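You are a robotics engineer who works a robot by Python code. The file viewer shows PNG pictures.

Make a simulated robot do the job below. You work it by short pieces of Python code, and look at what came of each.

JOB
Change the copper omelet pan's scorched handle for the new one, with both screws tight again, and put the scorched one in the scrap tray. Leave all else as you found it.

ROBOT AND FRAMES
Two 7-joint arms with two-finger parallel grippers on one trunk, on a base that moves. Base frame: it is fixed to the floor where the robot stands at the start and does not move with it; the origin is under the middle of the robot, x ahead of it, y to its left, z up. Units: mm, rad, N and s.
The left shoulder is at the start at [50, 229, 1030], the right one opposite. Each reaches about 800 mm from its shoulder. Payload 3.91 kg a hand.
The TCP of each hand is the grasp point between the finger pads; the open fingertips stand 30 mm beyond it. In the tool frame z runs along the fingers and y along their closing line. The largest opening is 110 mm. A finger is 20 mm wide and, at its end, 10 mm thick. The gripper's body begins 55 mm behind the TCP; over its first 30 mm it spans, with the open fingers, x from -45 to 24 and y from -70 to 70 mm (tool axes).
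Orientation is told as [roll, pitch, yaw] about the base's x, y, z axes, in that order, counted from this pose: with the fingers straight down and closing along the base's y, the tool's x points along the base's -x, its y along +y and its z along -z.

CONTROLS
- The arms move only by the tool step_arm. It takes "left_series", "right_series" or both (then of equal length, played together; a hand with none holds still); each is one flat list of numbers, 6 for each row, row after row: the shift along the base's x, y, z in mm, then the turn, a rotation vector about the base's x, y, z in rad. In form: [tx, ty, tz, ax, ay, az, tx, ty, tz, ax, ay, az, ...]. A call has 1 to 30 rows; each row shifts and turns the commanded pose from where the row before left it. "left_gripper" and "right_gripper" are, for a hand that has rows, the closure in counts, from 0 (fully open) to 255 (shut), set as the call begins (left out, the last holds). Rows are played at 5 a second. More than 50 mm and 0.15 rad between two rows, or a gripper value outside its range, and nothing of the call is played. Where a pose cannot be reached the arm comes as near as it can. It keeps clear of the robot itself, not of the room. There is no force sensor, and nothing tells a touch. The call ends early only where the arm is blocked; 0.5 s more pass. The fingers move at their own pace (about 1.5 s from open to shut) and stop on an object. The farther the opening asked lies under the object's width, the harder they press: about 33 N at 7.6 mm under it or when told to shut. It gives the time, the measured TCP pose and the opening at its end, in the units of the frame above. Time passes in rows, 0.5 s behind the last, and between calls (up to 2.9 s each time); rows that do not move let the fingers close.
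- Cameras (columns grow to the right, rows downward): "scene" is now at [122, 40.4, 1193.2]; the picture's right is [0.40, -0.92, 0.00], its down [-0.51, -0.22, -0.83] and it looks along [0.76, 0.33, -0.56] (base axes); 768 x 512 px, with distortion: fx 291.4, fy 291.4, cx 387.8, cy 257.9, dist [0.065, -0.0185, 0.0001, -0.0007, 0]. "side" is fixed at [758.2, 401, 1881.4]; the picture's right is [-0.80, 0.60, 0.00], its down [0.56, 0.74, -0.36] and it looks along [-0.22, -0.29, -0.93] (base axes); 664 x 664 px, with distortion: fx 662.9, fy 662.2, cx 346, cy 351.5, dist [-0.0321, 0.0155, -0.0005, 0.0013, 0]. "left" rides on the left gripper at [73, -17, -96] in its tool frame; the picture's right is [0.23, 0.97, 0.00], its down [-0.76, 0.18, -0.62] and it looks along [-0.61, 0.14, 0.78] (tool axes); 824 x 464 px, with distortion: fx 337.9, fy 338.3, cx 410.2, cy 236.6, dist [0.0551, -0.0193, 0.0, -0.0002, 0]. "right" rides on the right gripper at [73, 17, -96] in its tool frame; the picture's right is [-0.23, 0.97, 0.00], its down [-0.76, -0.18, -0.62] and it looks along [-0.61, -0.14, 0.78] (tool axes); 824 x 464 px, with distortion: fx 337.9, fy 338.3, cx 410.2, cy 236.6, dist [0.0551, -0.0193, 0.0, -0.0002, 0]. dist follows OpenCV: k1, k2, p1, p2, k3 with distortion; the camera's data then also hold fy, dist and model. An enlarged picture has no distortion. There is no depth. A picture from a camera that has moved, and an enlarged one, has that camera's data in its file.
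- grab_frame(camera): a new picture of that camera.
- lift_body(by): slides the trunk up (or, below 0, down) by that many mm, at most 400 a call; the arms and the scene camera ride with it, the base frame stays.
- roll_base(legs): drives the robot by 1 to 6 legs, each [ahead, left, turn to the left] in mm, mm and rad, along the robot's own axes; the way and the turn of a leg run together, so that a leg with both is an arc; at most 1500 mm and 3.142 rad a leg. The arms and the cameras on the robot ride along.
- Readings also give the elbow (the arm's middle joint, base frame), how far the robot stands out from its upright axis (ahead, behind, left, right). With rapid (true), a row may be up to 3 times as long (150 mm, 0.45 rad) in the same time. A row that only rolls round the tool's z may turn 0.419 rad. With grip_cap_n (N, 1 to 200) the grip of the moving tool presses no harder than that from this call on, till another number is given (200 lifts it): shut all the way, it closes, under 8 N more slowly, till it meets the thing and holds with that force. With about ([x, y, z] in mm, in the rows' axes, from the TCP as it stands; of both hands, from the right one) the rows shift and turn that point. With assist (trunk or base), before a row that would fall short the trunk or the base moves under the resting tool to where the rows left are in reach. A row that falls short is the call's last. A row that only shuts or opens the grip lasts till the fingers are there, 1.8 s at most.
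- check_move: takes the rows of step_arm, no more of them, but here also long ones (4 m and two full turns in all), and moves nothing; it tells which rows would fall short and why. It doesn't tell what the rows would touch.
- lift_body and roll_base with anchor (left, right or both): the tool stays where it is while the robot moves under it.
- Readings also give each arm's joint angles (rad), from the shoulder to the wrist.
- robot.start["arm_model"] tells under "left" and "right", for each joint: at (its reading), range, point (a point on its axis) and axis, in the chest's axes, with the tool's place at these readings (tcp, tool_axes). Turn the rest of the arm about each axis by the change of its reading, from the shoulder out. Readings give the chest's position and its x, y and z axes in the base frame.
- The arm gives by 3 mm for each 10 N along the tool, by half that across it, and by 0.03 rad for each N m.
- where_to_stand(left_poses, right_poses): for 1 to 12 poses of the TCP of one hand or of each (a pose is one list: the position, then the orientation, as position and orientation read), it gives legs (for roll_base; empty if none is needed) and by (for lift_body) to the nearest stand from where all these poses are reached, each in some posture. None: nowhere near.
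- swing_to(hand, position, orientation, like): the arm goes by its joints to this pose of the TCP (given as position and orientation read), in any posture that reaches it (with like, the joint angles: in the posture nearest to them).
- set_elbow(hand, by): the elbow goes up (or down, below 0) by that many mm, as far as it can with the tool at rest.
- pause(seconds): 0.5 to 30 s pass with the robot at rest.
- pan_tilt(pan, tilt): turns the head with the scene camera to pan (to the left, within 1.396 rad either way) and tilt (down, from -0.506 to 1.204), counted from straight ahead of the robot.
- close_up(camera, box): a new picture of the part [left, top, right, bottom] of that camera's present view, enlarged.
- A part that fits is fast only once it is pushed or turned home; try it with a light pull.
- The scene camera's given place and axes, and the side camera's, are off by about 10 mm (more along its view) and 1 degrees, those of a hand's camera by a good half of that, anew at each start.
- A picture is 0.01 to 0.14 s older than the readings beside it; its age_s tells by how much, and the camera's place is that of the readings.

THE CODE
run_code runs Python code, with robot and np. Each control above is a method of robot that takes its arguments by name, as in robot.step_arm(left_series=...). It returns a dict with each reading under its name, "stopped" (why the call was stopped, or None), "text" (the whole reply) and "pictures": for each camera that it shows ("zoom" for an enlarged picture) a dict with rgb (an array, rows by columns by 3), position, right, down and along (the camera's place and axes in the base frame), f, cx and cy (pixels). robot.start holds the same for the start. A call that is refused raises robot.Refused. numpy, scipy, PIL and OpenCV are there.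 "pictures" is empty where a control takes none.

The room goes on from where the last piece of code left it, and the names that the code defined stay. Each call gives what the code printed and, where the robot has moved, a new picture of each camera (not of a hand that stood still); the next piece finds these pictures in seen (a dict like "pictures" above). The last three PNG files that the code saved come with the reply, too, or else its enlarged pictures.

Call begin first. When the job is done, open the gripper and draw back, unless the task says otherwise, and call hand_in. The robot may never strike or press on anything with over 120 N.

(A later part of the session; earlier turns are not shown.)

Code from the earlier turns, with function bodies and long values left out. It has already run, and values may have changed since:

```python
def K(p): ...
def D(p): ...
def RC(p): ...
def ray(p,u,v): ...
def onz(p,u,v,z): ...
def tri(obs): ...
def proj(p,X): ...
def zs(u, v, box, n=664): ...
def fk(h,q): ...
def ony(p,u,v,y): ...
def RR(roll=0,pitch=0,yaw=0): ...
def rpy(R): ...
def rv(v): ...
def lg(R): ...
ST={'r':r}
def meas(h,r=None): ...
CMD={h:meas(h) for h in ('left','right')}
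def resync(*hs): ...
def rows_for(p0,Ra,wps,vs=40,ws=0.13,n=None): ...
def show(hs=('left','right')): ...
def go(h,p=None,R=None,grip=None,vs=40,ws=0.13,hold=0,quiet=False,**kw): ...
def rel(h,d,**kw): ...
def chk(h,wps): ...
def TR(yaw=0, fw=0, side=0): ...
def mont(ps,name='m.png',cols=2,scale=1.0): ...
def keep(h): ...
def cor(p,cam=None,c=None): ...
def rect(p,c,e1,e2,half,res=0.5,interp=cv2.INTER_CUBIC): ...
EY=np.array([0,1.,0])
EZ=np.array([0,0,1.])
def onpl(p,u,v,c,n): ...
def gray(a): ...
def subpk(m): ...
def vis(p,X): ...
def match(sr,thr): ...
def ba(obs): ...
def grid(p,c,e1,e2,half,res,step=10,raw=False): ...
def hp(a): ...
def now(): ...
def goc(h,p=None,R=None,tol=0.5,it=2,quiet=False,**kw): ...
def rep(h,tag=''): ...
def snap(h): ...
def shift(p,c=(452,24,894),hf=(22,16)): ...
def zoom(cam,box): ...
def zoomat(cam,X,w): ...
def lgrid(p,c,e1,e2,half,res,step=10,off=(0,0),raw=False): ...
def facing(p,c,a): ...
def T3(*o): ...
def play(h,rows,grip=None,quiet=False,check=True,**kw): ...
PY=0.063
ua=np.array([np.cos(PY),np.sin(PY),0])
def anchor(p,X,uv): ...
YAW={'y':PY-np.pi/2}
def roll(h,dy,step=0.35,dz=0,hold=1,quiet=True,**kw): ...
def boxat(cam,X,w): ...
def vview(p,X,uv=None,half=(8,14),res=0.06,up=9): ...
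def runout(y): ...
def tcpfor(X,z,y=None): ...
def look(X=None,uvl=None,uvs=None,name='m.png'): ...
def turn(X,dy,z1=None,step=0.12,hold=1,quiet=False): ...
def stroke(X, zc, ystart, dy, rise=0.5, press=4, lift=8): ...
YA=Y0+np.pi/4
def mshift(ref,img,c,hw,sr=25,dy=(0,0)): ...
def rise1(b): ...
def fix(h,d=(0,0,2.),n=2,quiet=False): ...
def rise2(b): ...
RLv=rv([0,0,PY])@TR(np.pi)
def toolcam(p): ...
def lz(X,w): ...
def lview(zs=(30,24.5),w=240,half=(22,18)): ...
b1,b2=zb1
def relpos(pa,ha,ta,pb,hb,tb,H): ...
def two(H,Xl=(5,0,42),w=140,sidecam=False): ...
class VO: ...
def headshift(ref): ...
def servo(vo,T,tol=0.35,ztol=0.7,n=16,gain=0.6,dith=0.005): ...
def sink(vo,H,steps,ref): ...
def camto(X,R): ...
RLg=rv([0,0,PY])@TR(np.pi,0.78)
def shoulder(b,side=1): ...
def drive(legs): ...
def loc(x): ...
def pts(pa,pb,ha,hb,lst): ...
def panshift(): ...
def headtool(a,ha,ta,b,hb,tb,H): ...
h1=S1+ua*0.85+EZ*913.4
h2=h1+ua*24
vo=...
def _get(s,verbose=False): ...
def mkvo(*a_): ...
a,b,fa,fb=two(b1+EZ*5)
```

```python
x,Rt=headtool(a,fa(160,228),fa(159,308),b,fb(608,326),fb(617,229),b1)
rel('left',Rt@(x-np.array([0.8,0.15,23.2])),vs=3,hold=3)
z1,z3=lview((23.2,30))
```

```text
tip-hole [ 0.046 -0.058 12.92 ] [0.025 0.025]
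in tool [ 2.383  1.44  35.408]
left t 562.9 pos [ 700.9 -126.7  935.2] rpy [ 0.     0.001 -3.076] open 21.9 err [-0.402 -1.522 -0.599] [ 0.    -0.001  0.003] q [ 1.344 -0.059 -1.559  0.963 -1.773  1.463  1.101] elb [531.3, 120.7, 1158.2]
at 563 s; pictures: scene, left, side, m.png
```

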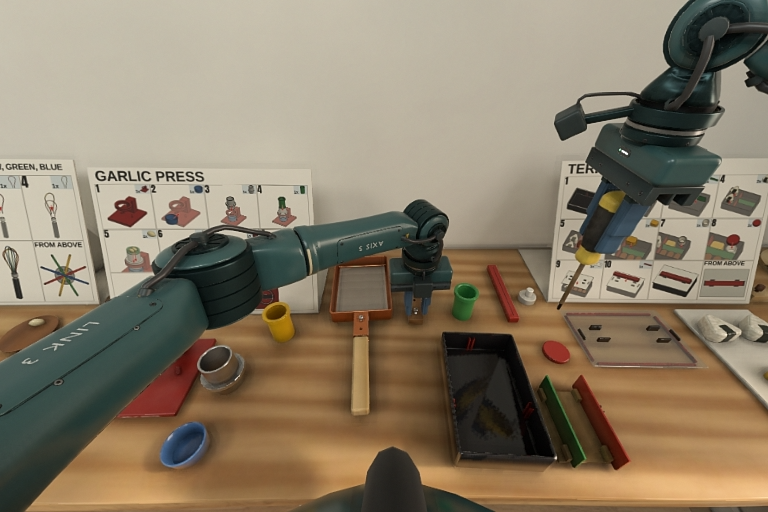

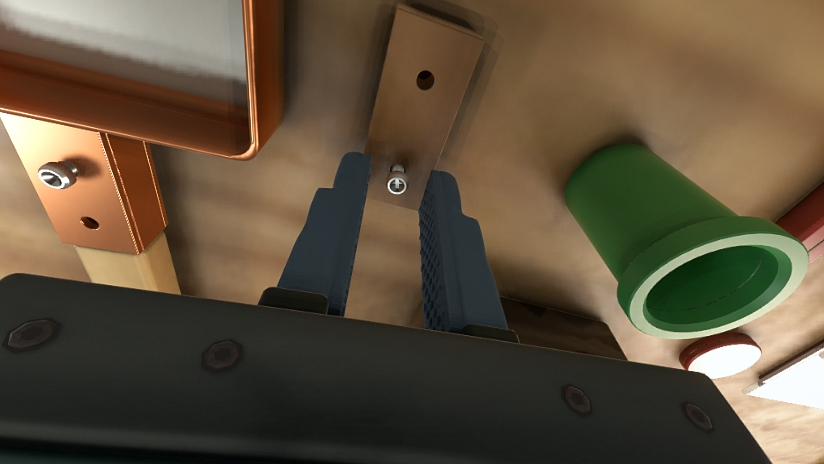

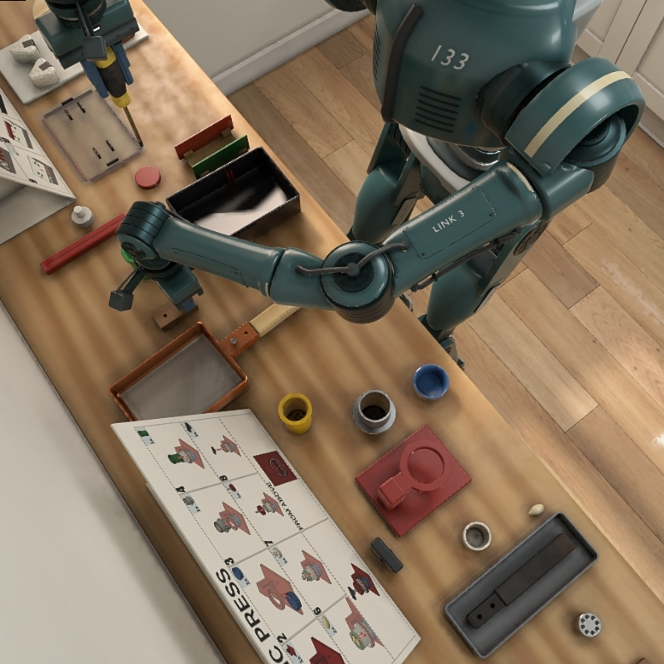

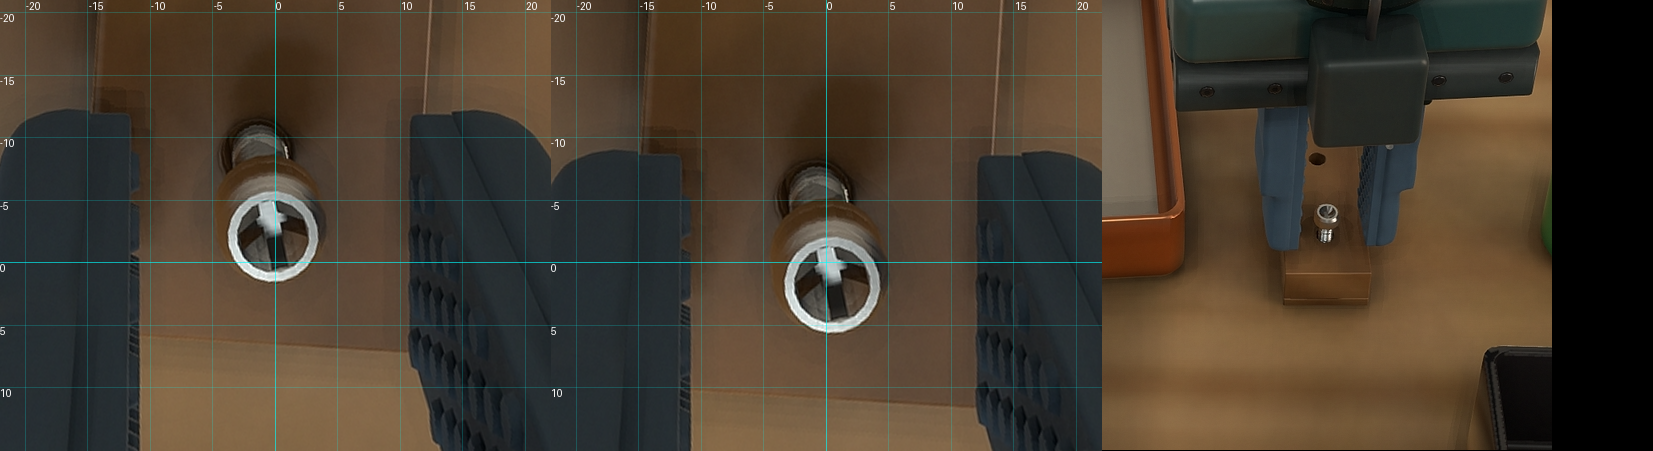

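```python
rel('left',[0,0,-0.7],hold=1,quiet=True)
go('left',grip=255,hold=8,grip_cap_n=15)
rel('left',[0,0,18],vs=2.5,hold=1,quiet=True)
rel('left',[0,0,42],vs=8,quiet=True)
go('left',[h1[0]-1,h1[1]+1,996],vs=20,quiet=True)
go('left',[h1[0]-1,h1[1]+0.5,913.4+49+10],vs=6,hold=3)
a,b,fa,fb=two(h1)
```

```text
left t 566.2 pos [ 701.2 -125.5  932.9] rpy [ 0.     0.001 -3.076] open 8.1 err [-0.102 -0.322 -2.199] [ 0.    -0.001  0.003] q [ 1.342 -0.059 -1.56   0.96  -1.773  1.459  1.1  ] elb [530.6, 117.4, 1162.2]
left t 573.0 pos [647.9 -13.8 970.5] rpy [ 0.     0.001 -3.076] open 8.1 err [-1.46 -0.02 -1.9 ] [ 0.    -0.001  0.003] q [ 1.375  0.389 -1.531  1.581 -1.754  1.538  1.262] elb [519.5, 256.9, 1170.0]
left crop x0=262; scene crop origin 334 193 x4, at x=400
at 573 s; pictures: scene, left, side, m.png
```

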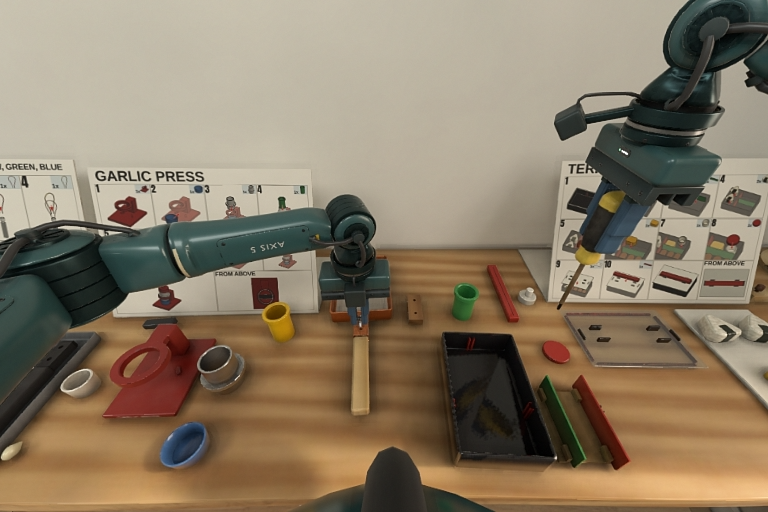

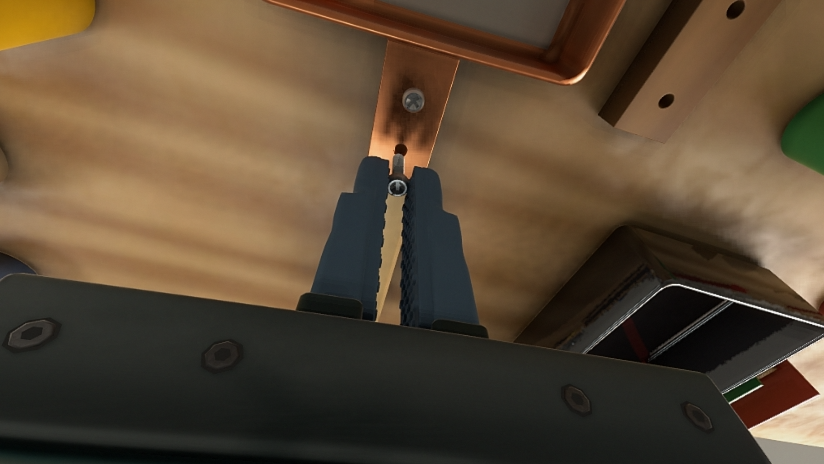

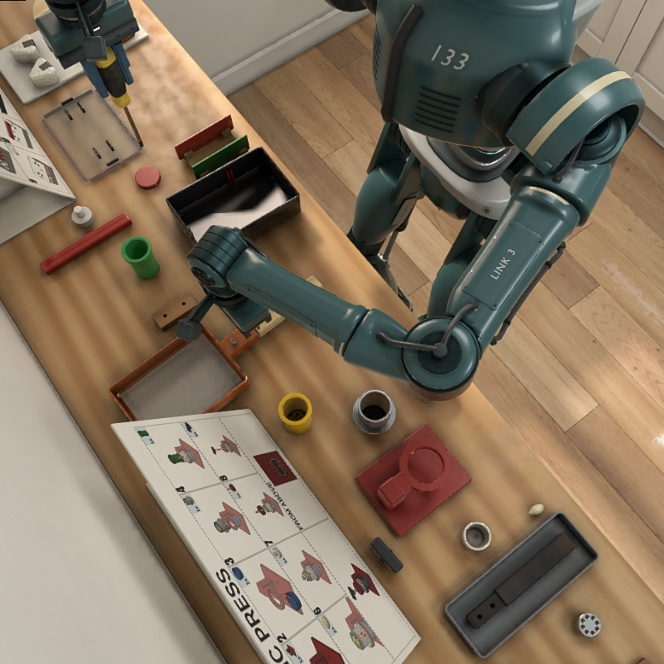

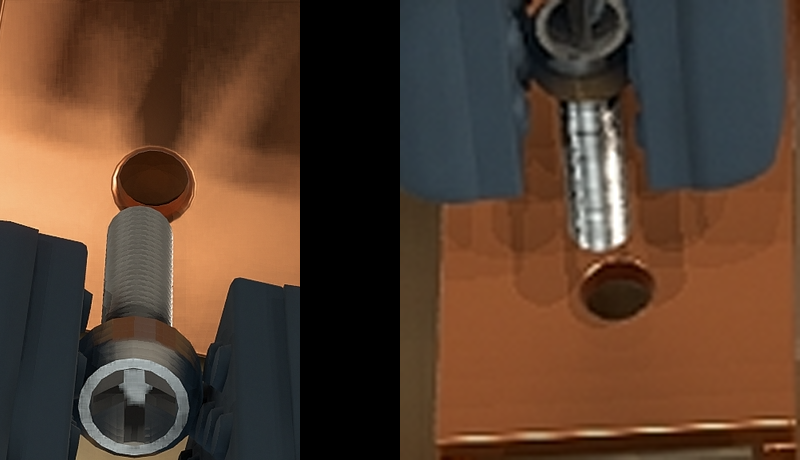

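```python
d=relpos(a,fa(153,185),fa(141,238),b,fb(617,290),fb(599,228),h1)
dh=relpos(a,fa(153,185),fa(134,408),b,fb(617,290),fb(582,22),h1)
axs=(d-dh)/np.linalg.norm(d-dh);print('axis',axs)
vo=mkvo(a,fa(153,185),h1,d,[(666,101,898.5,5),(413,101,920.4,5.5),(388,40,913.4,4),(459,59,913.4,4),(570,79,914,7),(615,127,898.5,4),(673,284,936,8)])
w=np.cross(axs,-EZ);L=np.array([0,0,49.]);Rb=rv(w)@CMD['left'][1]
go('left',CMD['left'][0]+CMD['left'][1]@L-Rb@L-d+[0,0,3.5],Rb,hold=1,quiet=True,vs=3)
ok=servo(vo,h1+[0,0,1.5]);print(ok)
a,b,fa,fb=two(h1)
```

```text
tip-hole [-0.545  0.751  8.845] [0.114 0.114]
tip-hole [-0.359  0.6   34.403] [0.003 0.003]
axis [-0.007  0.006 -1.   ]
  off [0.547 0.473 2.805] marks 7 res 0.09
  off [-0.387  0.095  1.337] marks 7 res 0.16
  off [ 0.456  0.668 -0.031] marks 7 res 0.17
  off [ 0.536  0.309 -0.158] marks 7 res 0.12
  off [-0.635 -0.022 -0.457] marks 7 res 0.22
  off [-0.483  0.23  -0.165] marks 7 res 0.11
  off [ 0.695 -0.691 -0.202] marks 7 res 0.14
  off [-0.093 -0.074  0.306] marks 7 res 0.12
True
left crop x0=262; scene crop origin 334 193 x4, at x=400
at 577 s; pictures: scene, left, side, m.png
```

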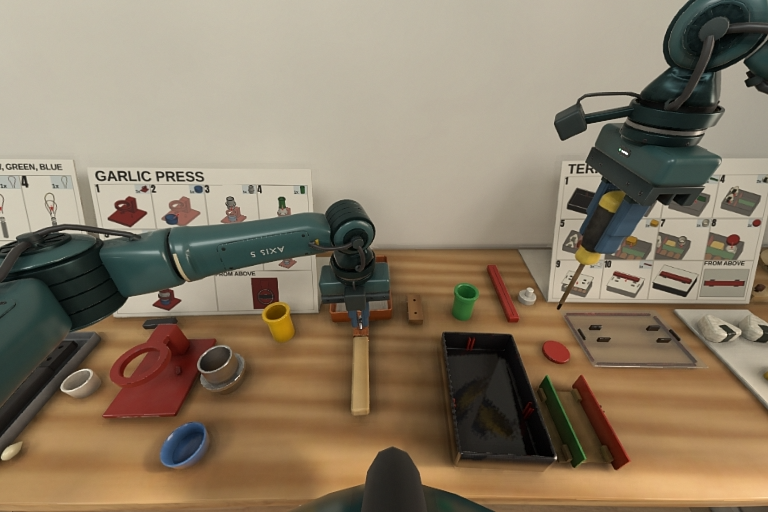

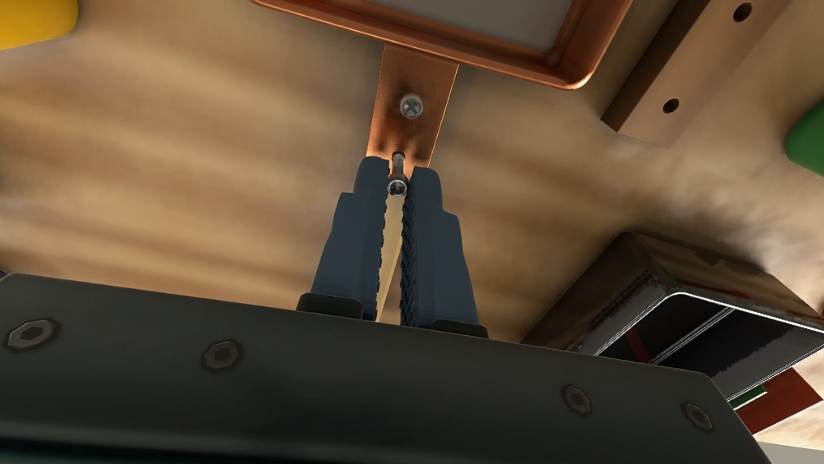

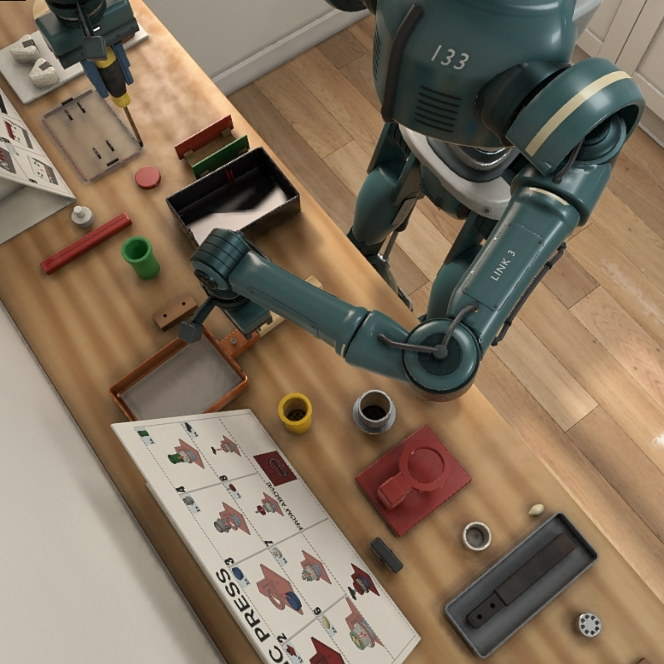

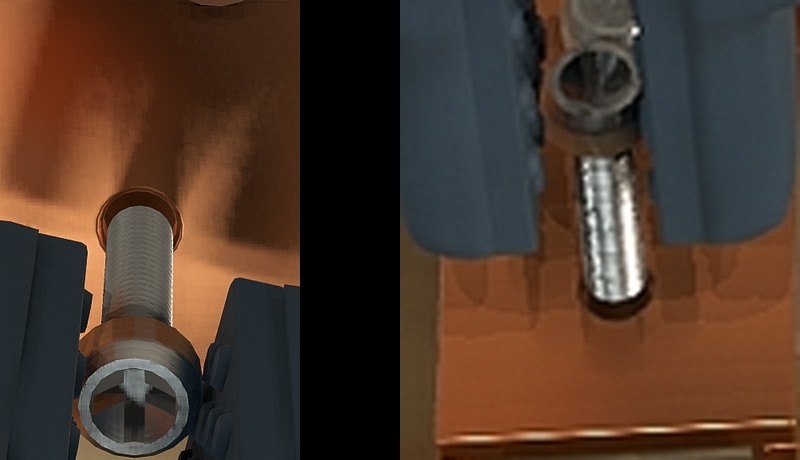

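```python
ref=lz([5,0,42],140)
sink(vo,h1,(-3,-3,-3,-3,-3),ref)
x=vo.get()-h1;c,dd,s=headshift(ref)
if x[2]<-11 and np.hypot(*dd)<3:
    print(servo(vo,h1+[0,0,-16],n=8,dith=0.003))
    go('left',grip=205,hold=5,quiet=True)
a,b,fa,fb=two(h1)
```

```text
tip [ 0.216  0.096 -0.582] 7 0.29 head shift px [-0.054 -0.017] 0.9844514
tip [-0.606 -0.844 -3.574] 7 0.26 head shift px [-0.064 -0.044] 0.95755744
tip [ 0.615 -0.178 -6.536] 7 0.34 head shift px [-0.12  -0.211] 0.92693096
tip [ -0.241   0.441 -10.217] 7 0.44 head shift px [-0.009 -0.165] 0.837885
tip [  0.733  -0.32  -12.355] 7 0.63 head shift px [-0.095 -0.165] 0.8186172
  off [ 0.741 -0.32   3.652] marks 7 res 0.67
  off [0.139 0.29  1.081] marks 7 res 0.68
  off [ 0.078 -0.462 -0.115] marks 7 res 0.47
  off [0.07  0.44  0.907] marks 7 res 0.76
  off [ 0.199 -0.288  0.005] marks 7 res 0.51
True
left crop x0=262; scene crop origin 334 193 x4, at x=400
at 586 s; pictures: scene, left, side, n.png, m.png
```

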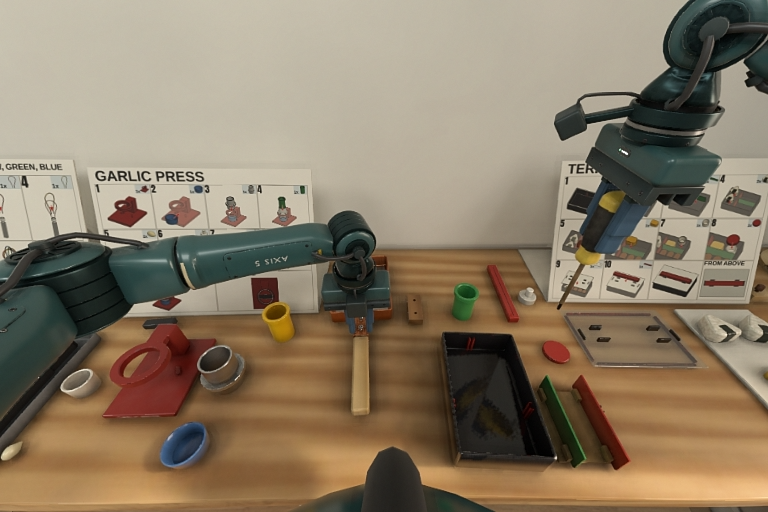

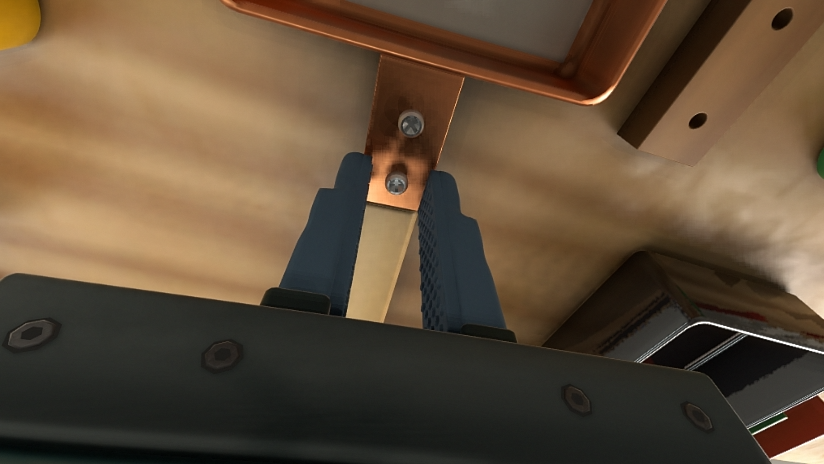

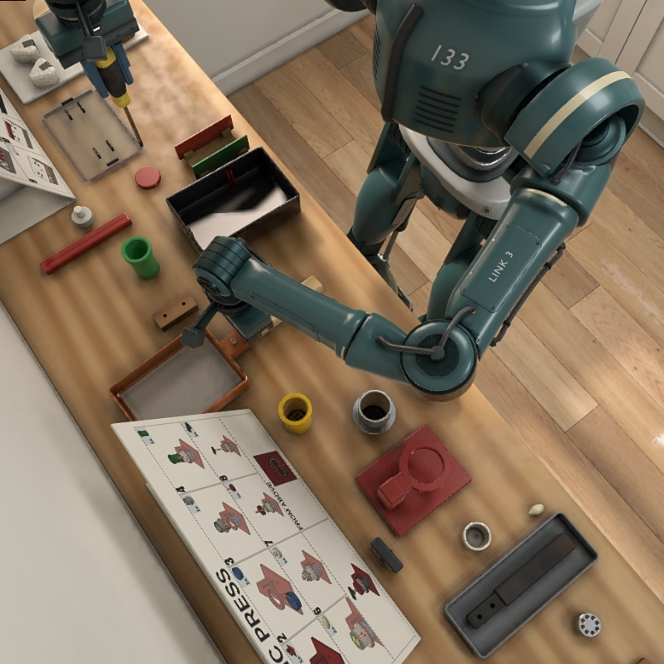

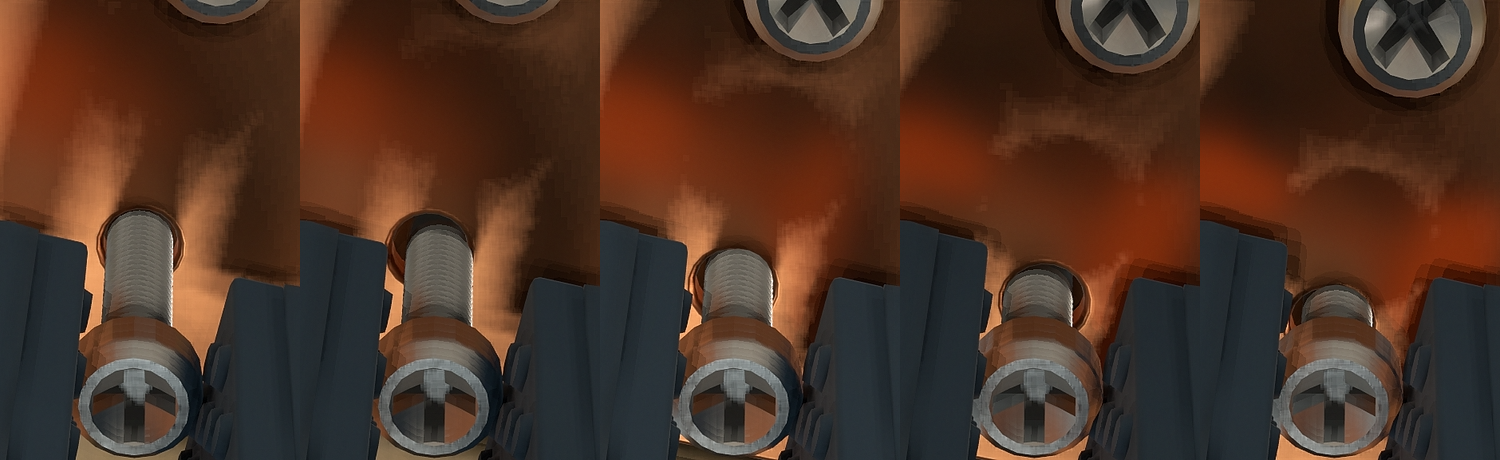

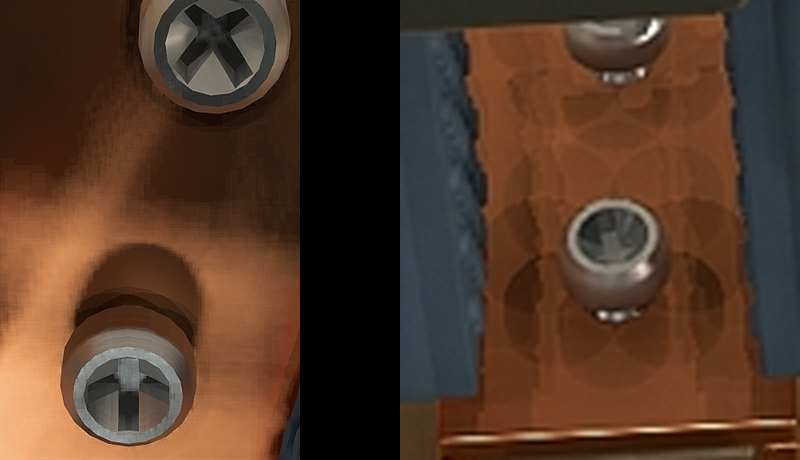

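```python
rel('left',[0,0,45],vs=8,quiet=True)
pG=h1*[1,1,0]-ua*46+EZ*920.5
go('left',pG+EZ*70,RLg,grip=135,quiet=True)
go('left',pG+EZ*35,RLg,vs=10,quiet=True)
fix('left',n=2)
go('left',pG+[0,0,-1],RLg,vs=6,hold=3)
va1=snap('left');tc=toolcam(va1)
ex=np.array([np.cos(0.78),0,np.sin(0.78)]);ez=np.array([-np.sin(0.78),0,np.cos(0.78)])
mont([lgrid(tc,ez*6.5,EY,-ex,(35,45),0.12,step=5,raw=True,off=(0,-35))])
```

```text
fix left [-0.501 -0.424 -1.65 ] [0.726 0.418 0.439]
left t 594.2 pos [605.7 -17.5 920.8] rpy [ 0.004  0.78  -3.073] open 52.0 err [ 1.249 -0.324  1.3  ] [-0.003 -0.     0.003] q [ 1.292  0.394 -1.916  2.054 -2.772  1.562  1.943] elb [511.2, 260.1, 1141.6]
at 594 s; pictures: scene, left, side, m.png
```

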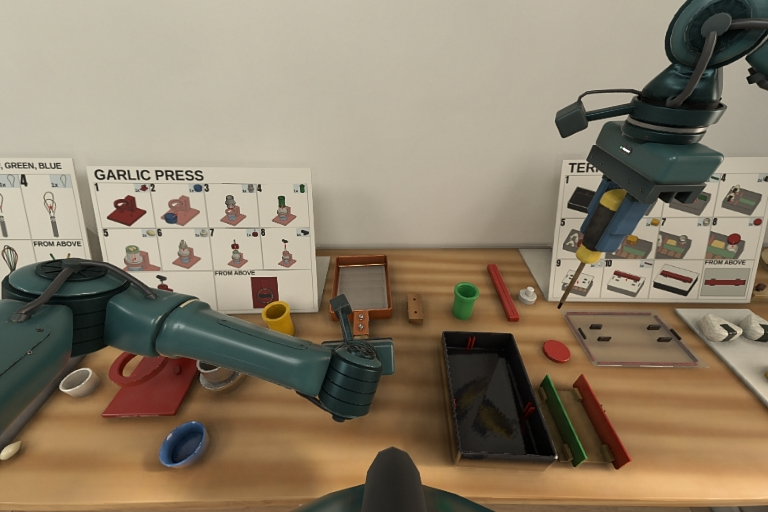

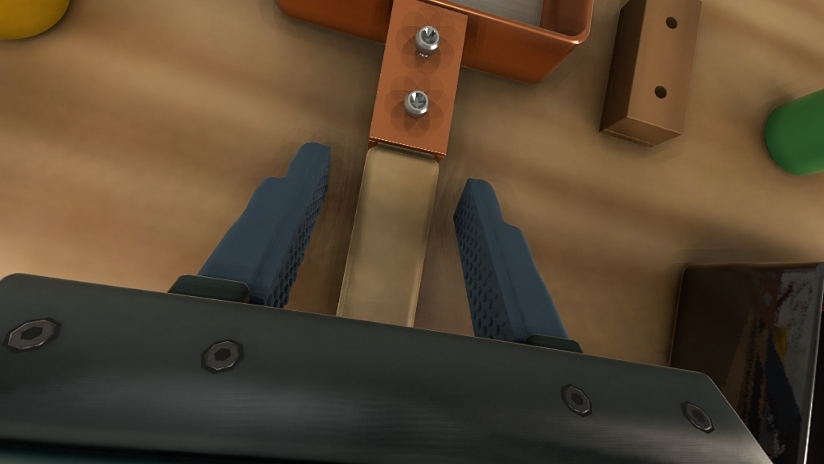

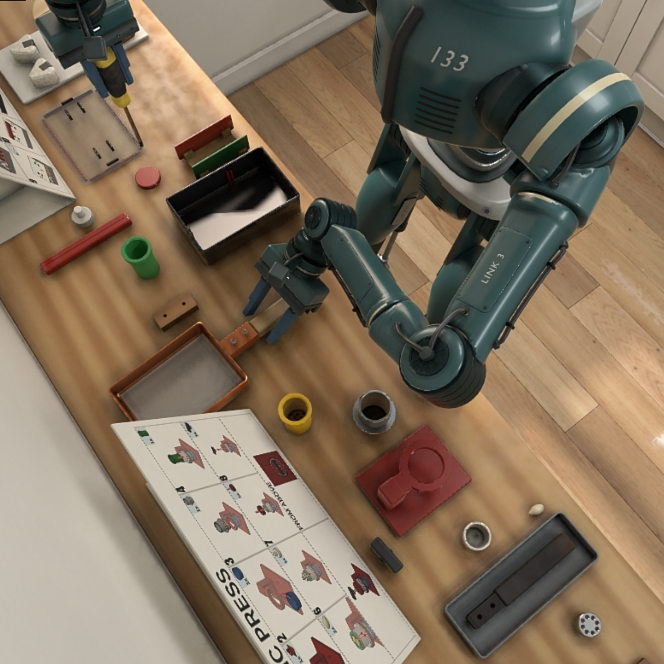

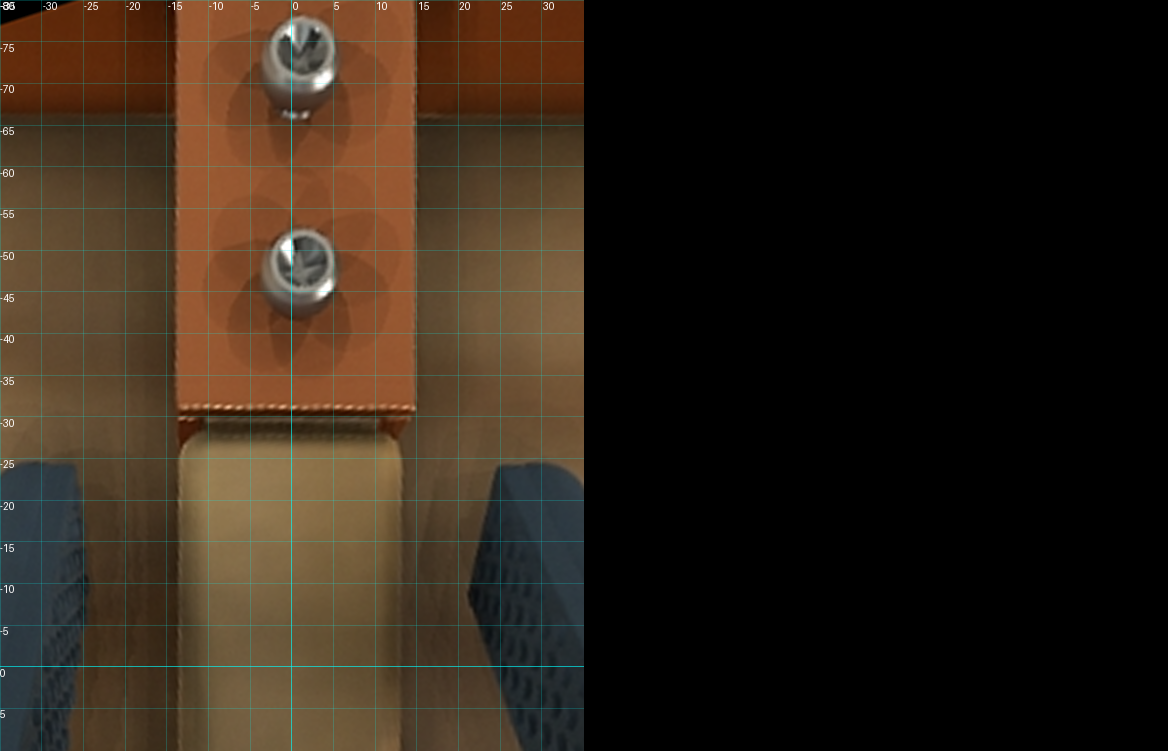

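```python
go('left',grip=255,hold=8,grip_cap_n=200)
s1=h1*[1,1,0]+EZ*920.3;s2=h2*[1,1,0]+EZ*920.3
YAW['y']=PY-np.pi/2
go('right',[660,-80,1160],TR(YAW['y']),vs=30,quiet=True)
go('right',tcpfor(s2,1130),vs=15,quiet=True)
roll('right',YA+3*np.pi/2-YAW['y'],hold=1)
go('right',tcpfor(s2,1097),vs=6,hold=1,quiet=True)
fix('right')
go('right',tcpfor(s2,1090),vs=2,hold=2)
BL=boxat('left',s2+[0,0,2],150);BS=boxat('side',(s1+s2)/2,110)
a=zoom('left',BL);b=zoom('side',BS)
print(proj(cor(a),s2),proj(cor(b),[s1,s2]))
```

```text
left t 596.6 pos [605.7 -17.6 920.8] rpy [ 0.002  0.78  -3.075] open 27.2 err [ 1.249 -0.424  1.3  ] [-0.001 -0.     0.002] q [ 1.292  0.394 -1.916  2.054 -2.772  1.564  1.943] elb [511.2, 260.1, 1141.6]
fix right [ 1.338 -0.03   0.475] [0.46  0.656 0.531]
right t 608.3 pos [ 674.   -15.5 1091. ] rpy [-0.001 -0.002  0.849] open 29.1 err [-0.387 -1.33   1.   ] [ 0.001 -0.002  0.001] q [ 1.742  0.002 -1.662  1.171 -1.379  1.555 -2.836] elb [534.3, -279.2, 1279.3]
[[405.715 185.734]] [[369.033 305.123]
 [295.502 360.238]]
at 608 s; pictures: scene, right, left, side, 1123_zoom.png, 1124_zoom.png
```

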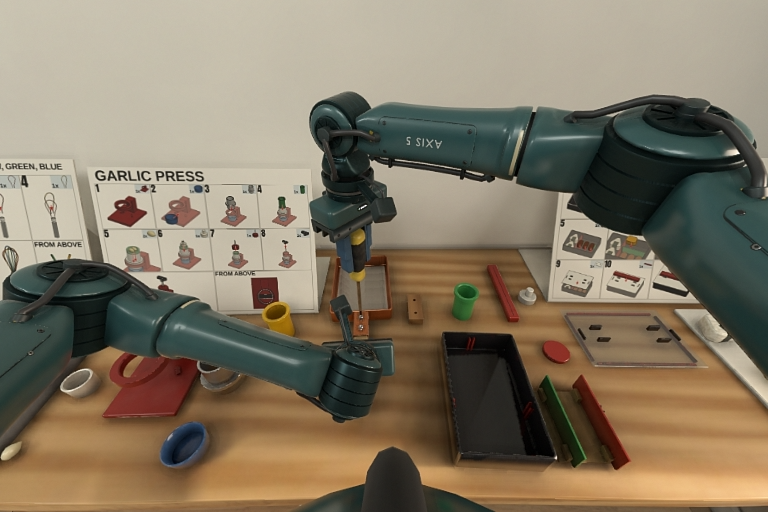

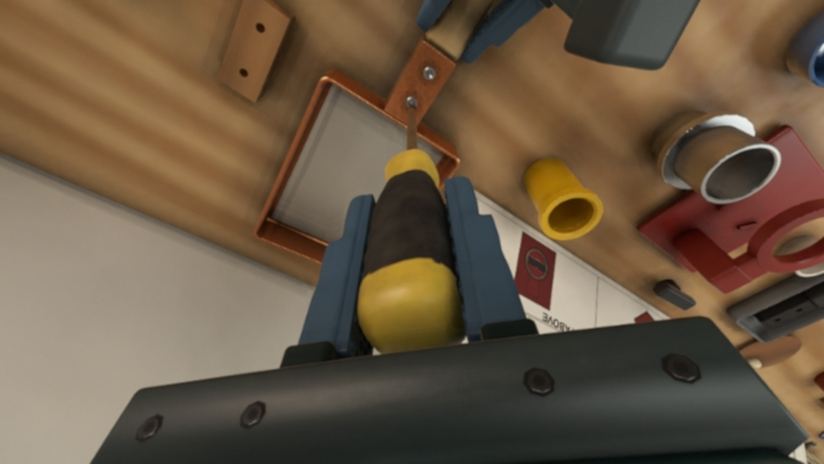

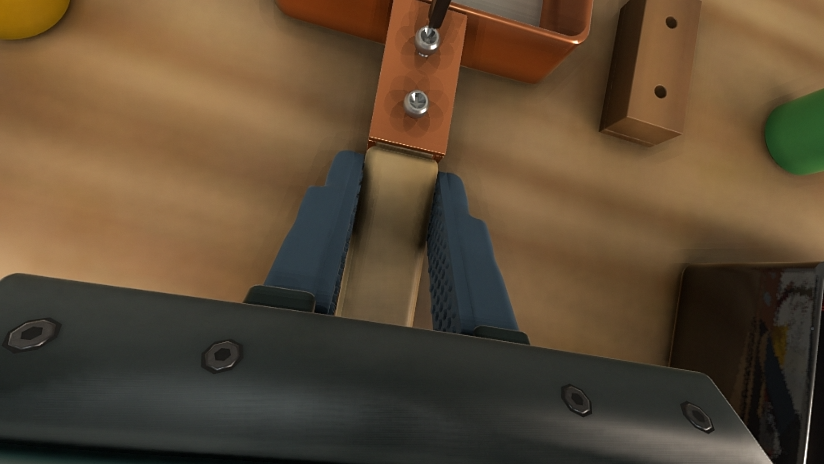

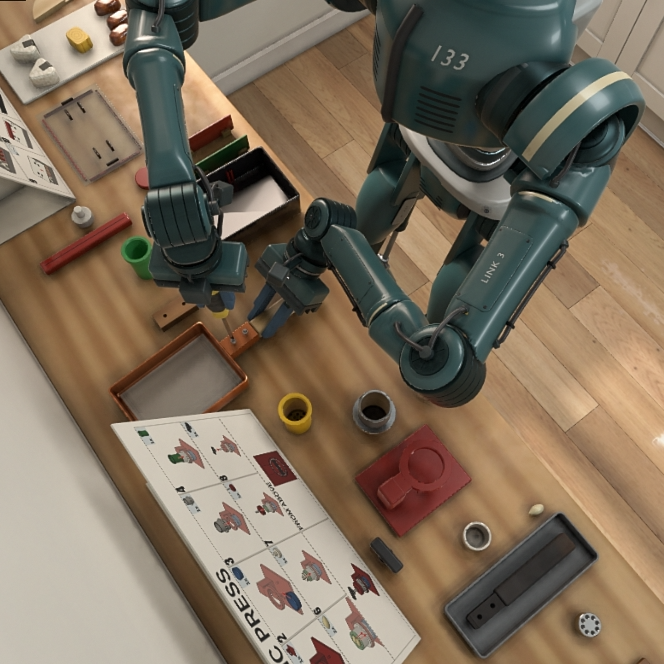

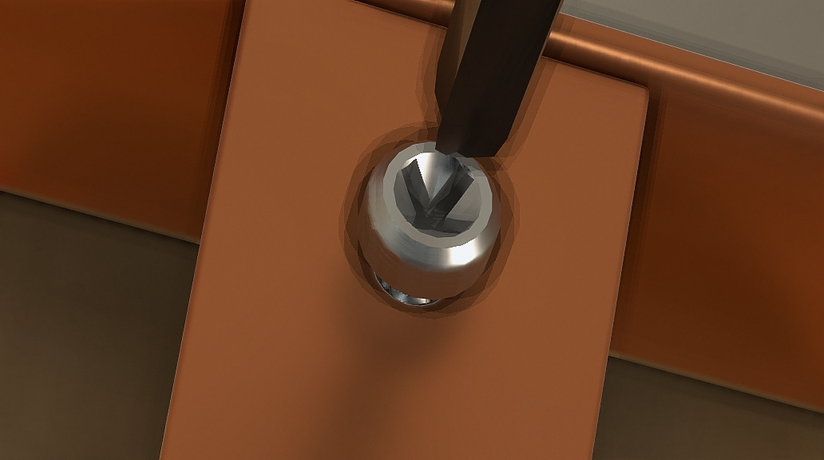

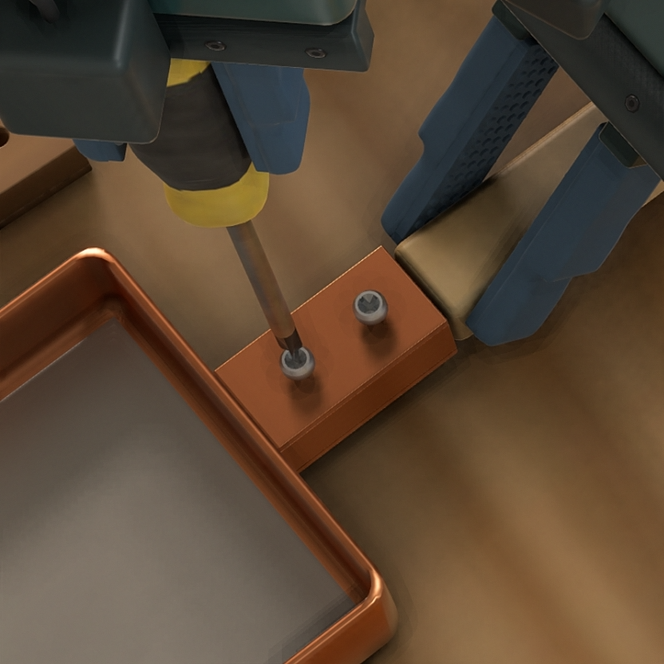

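```python
uvL=(437,197);uvS=(296.5,360)
a,b=look(s2);T0=a
def sunk(a,ref,uv,X,uvr):
    d1,a1=mshift(ref['rgb'],a['rgb'],(uv[0]-6,uv[1]+20),62,sr=40,dy=(72,8));d2,a2=mshift(ref['rgb'],a['rgb'],uvr,30,sr=25)
    J=proj(cor(ref),X+EZ)[0]-proj(cor(ref),X)[0];n=np.array([-J[1],J[0]])/np.linalg.norm(J)
    return 'dz %.2f lateral px %.1f  pan px %s  ncc %.2f %.2f'%((d1-d2)@J/(J@J),(d1-d2)@n,d2,a1,a2)
print(sunk(a,T0,uvL,s2,(640,90)))
```

```text
dz 0.00 lateral px -0.0  pan px [-0.     0.012]  ncc 1.00 1.00
at 608 s; pictures: m.png
```

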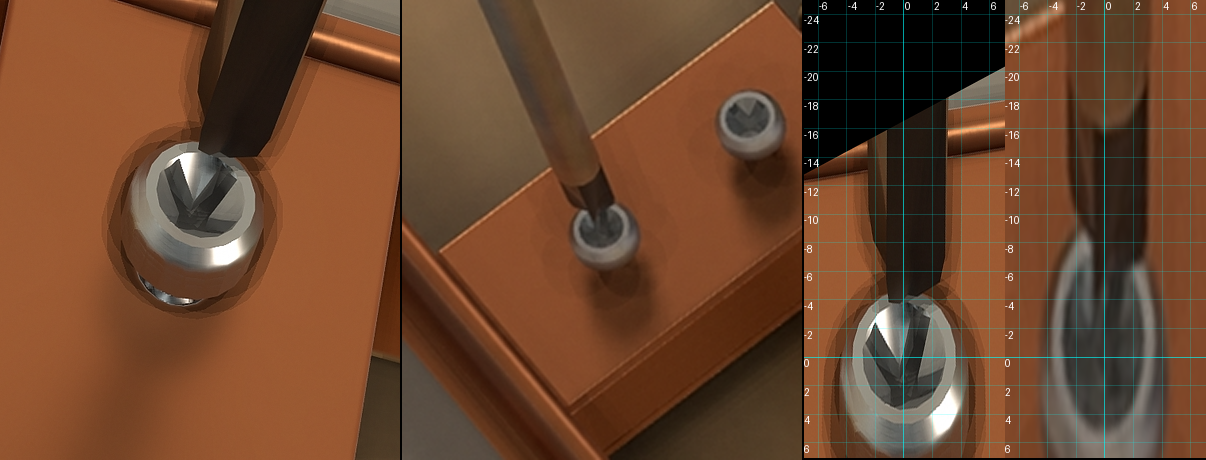

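```python
YB=YA+3*np.pi/2
zc=1081.6;ims=[]
for k in range(2):
    ims+=[i[:360,287:587] for i in stroke(s2,zc,YB,-3*np.pi/2,press=3,lift=9,rise=-0.5)];zc-=0.5
    rep('right');a,b=look(s2);print(sunk(a,T0,uvL,s2,(640,90)))
    fix('right',n=1)
mont(ims,cols=6,name='n.png')
```

```text
t 620.8 z seated 1081.2 -> 1081.6 rot err [ 0.002 -0.003  0.001] yaw -3.864 left [605.7, -17.6, 920.8]
 620.8 cmd [ 675.413  -13.595 1090.1  ] meas [ 675.   -13.9 1090.2] d [-0.413 -0.305  0.1  ] [ 0.84  -2.072  0.807] chest [179.9, -69.4, 1229.9]
dz -0.57 lateral px 0.0  pan px [-0.687  0.153]  ncc 1.00 1.00
fix right [-1.163 -1.005  0.3  ] [0.35 1.1  0.1 ]
t 637.4 z seated 1081.5 -> 1080.3 rot err [-0.002 -0.005  0.004] yaw -3.864 left [605.7, -17.6, 920.8]
 637.4 cmd [ 675.413  -13.595 1089.6  ] meas [ 675.2  -12.9 1090.1] d [-0.213  0.695  0.5  ] [-1.612 -7.899  3.819] chest [179.6, -70.1, 1229.3]
dz -1.10 lateral px -0.6  pan px [-1.948 -0.03 ]  ncc 0.99 1.00
fix right [-0.463 -0.355 -0.25 ] [0.15 0.15 0.15]
at 638 s; pictures: scene, right, side, m.png, n.png
```

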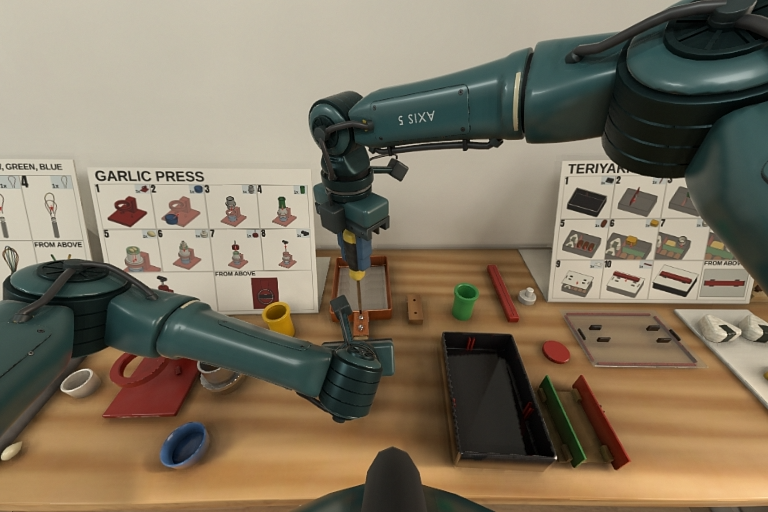

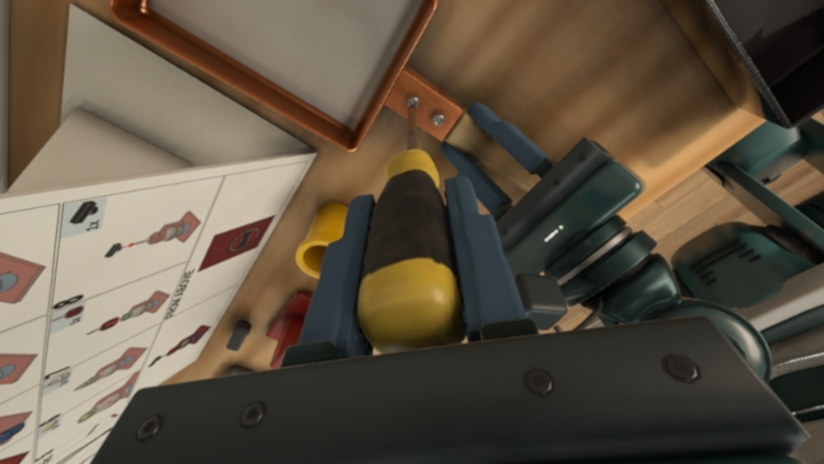

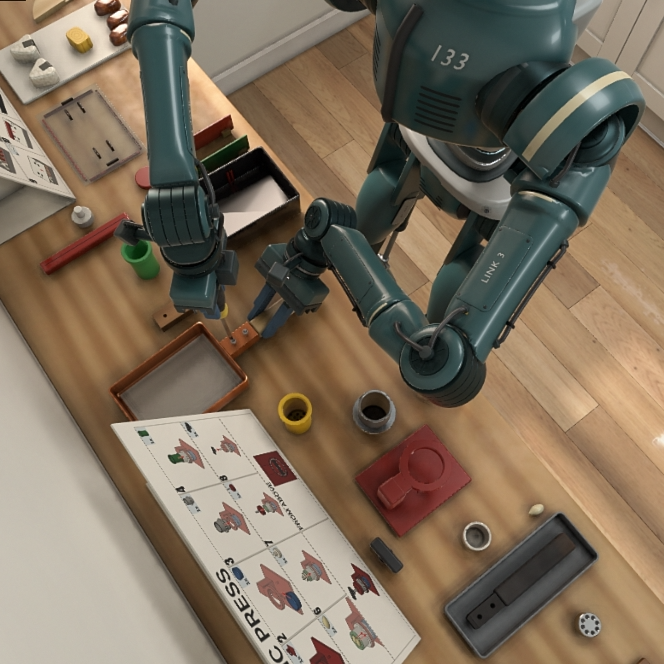

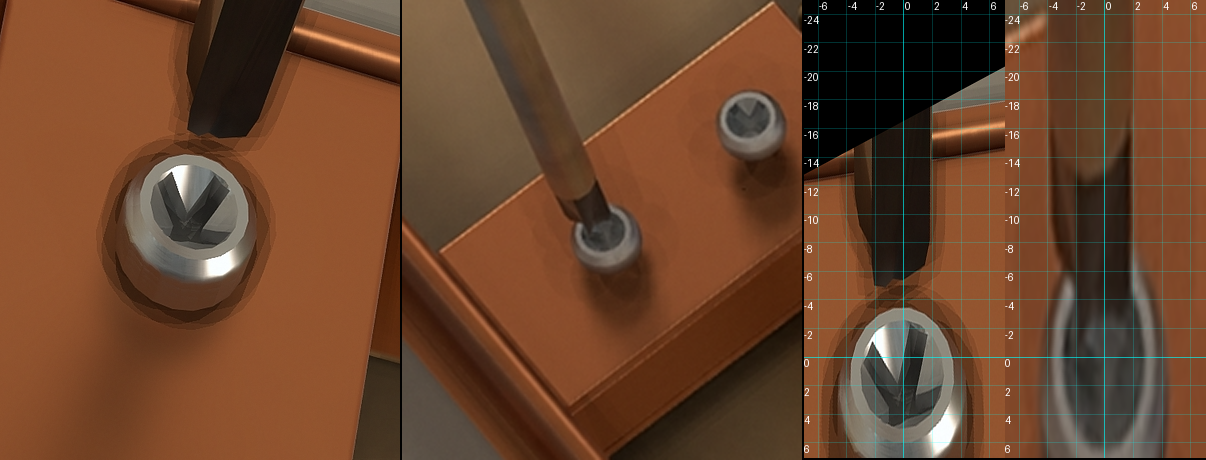

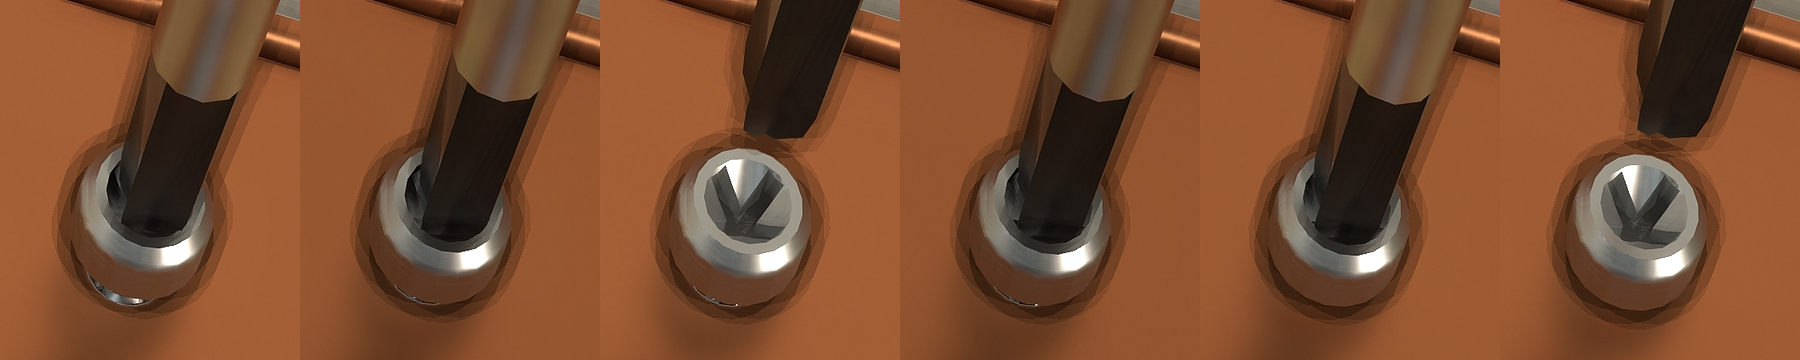

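```python
ims=[i[:360,287:587] for i in stroke(s2,zc,YB,-3*np.pi/2,press=3,lift=9,rise=-0.5)];zc-=0.5
a,b=look(s2);print(sunk(a,T0,uvL,s2,(640,90)))
fix('right',n=1)
def seat(X,zc,ystart,press):
    go('right',tcpfor(X,zc+9),vs=4,quiet=True);roll('right',ystart-YAW['y'],hold=0)
    go('right',tcpfor(X,zc+4),vs=3,hold=1,quiet=True);go('right',tcpfor(X,zc-press),vs=2,hold=1,quiet=True)
def creep(X,n,step,T0,uvr,lim=0.014,crop=(287,587),rows=(0,360)):
    ims=[];base=lg(meas('right')[1]@CMD['right'][1].T)[2]
    for k in range(n):
        turn(X,-step,step=0.1,hold=1,quiet=True);a=zoom('left',BL);w=lg(meas('right')[1]@CMD['right'][1].T)
        print('yaw %.2f lag %.3f tilt %s z %.1f q7 %.3f'%(YAW['y'],w[2]-base,w[:2],meas('right')[0][2],ST['r']['right_joint angles'][6]),'L',ST['r']['left_orientation'],sunk(a,T0,uvL,X,uvr))
        ims.append(a['rgb'][rows[0]:rows[1],crop[0]:crop[1]])
        if w[2]-base>lim: break
    return ims
seat(s2,zc,YB,3.5)
ims=creep(s2,12,np.pi/8,T0,(640,90))
mont(ims,cols=6,name='n.png')
```

```text
t 653.8 z seated 1081.4 -> 1081.1 rot err [-0.007 -0.     0.002] yaw -3.864 left [605.7, -17.6, 920.8]
dz -1.64 lateral px -1.7  pan px [-2.221 -0.139]  ncc 0.99 1.00
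fix right [0.637 1.095 1.   ] [0.75 0.9  0.3 ]
yaw 0.46 lag 0.007 tilt [0.001 0.003] z 1079.4 q7 -2.452 L [0.002, 0.78, -3.075] dz -1.82 lateral px -1.7  pan px [-0.666 -3.891]  ncc 0.91 1.00
yaw 0.06 lag -0.001 tilt [-0.002 -0.   ] z 1079.6 q7 -2.053 L [0.002, 0.78, -3.075] dz -1.84 lateral px -2.3  pan px [-1.227 -5.057]  ncc 0.91 1.00
yaw -0.33 lag 0.005 tilt [-0.003  0.002] z 1079.3 q7 -1.669 L [0.004, 0.78, -3.075] dz -1.90 lateral px -1.5  pan px [-1.114 -5.071]  ncc 0.90 1.00
yaw -0.72 lag 0.001 tilt [-0.001  0.001] z 1079.2 q7 -1.272 L [0.002, 0.78, -3.075] dz -1.94 lateral px -1.3  pan px [-2.743 -4.755]  ncc 0.90 1.00
yaw -1.12 lag 0.005 tilt [-0.    -0.002] z 1079.2 q7 -0.888 L [0.004, 0.78, -3.075] dz -2.01 lateral px -1.9  pan px [-2.555 -4.347]  ncc 0.91 1.00
yaw -1.51 lag 0.008 tilt [-0.001 -0.001] z 1079.2 q7 -0.508 L [0.002, 0.78, -3.075] dz -2.03 lateral px -2.0  pan px [-1.851 -3.023]  ncc 0.92 1.00
yaw -1.90 lag 0.002 tilt [-0.003 -0.004] z 1080.3 q7 -0.112 L [0.002, 0.78, -3.075] dz -2.11 lateral px -2.0  pan px [-1.818 -3.324]  ncc 0.90 1.00
yaw -2.29 lag 0.009 tilt [-0.002 -0.002] z 1080.2 q7 0.267 L [0.002, 0.78, -3.075] dz -2.12 lateral px -2.0  pan px [-2.31 -3.88]  ncc 0.90 1.00
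yaw -2.69 lag 0.000 tilt [-0.     0.001] z 1079.6 q7 0.656 L [0.002, 0.78, -3.075] dz -2.18 lateral px -2.7  pan px [-0.783 -2.37 ]  ncc 0.91 1.00
yaw -3.08 lag 0.010 tilt [0.001 0.   ] z 1078.7 q7 1.035 L [0.002, 0.78, -3.075] dz -2.18 lateral px -1.8  pan px [-3.35  -6.539]  ncc 0.92 1.00
yaw -3.47 lag 0.005 tilt [-0.001  0.003] z 1078.7 q7 1.422 L [0.002, 0.78, -3.075] dz -2.29 lateral px -2.4  pan px [-2.017 -4.252]  ncc 0.90 1.00
yaw -3.86 lag 0.006 tilt [0.001 0.   ] z 1078.5 q7 1.798 L [0.002, 0.78, -3.075] dz -2.29 lateral px -1.9  pan px [-1.414 -5.093]  ncc 0.90 1.00
at 675 s; pictures: scene, right, side, m.png, n.png
```

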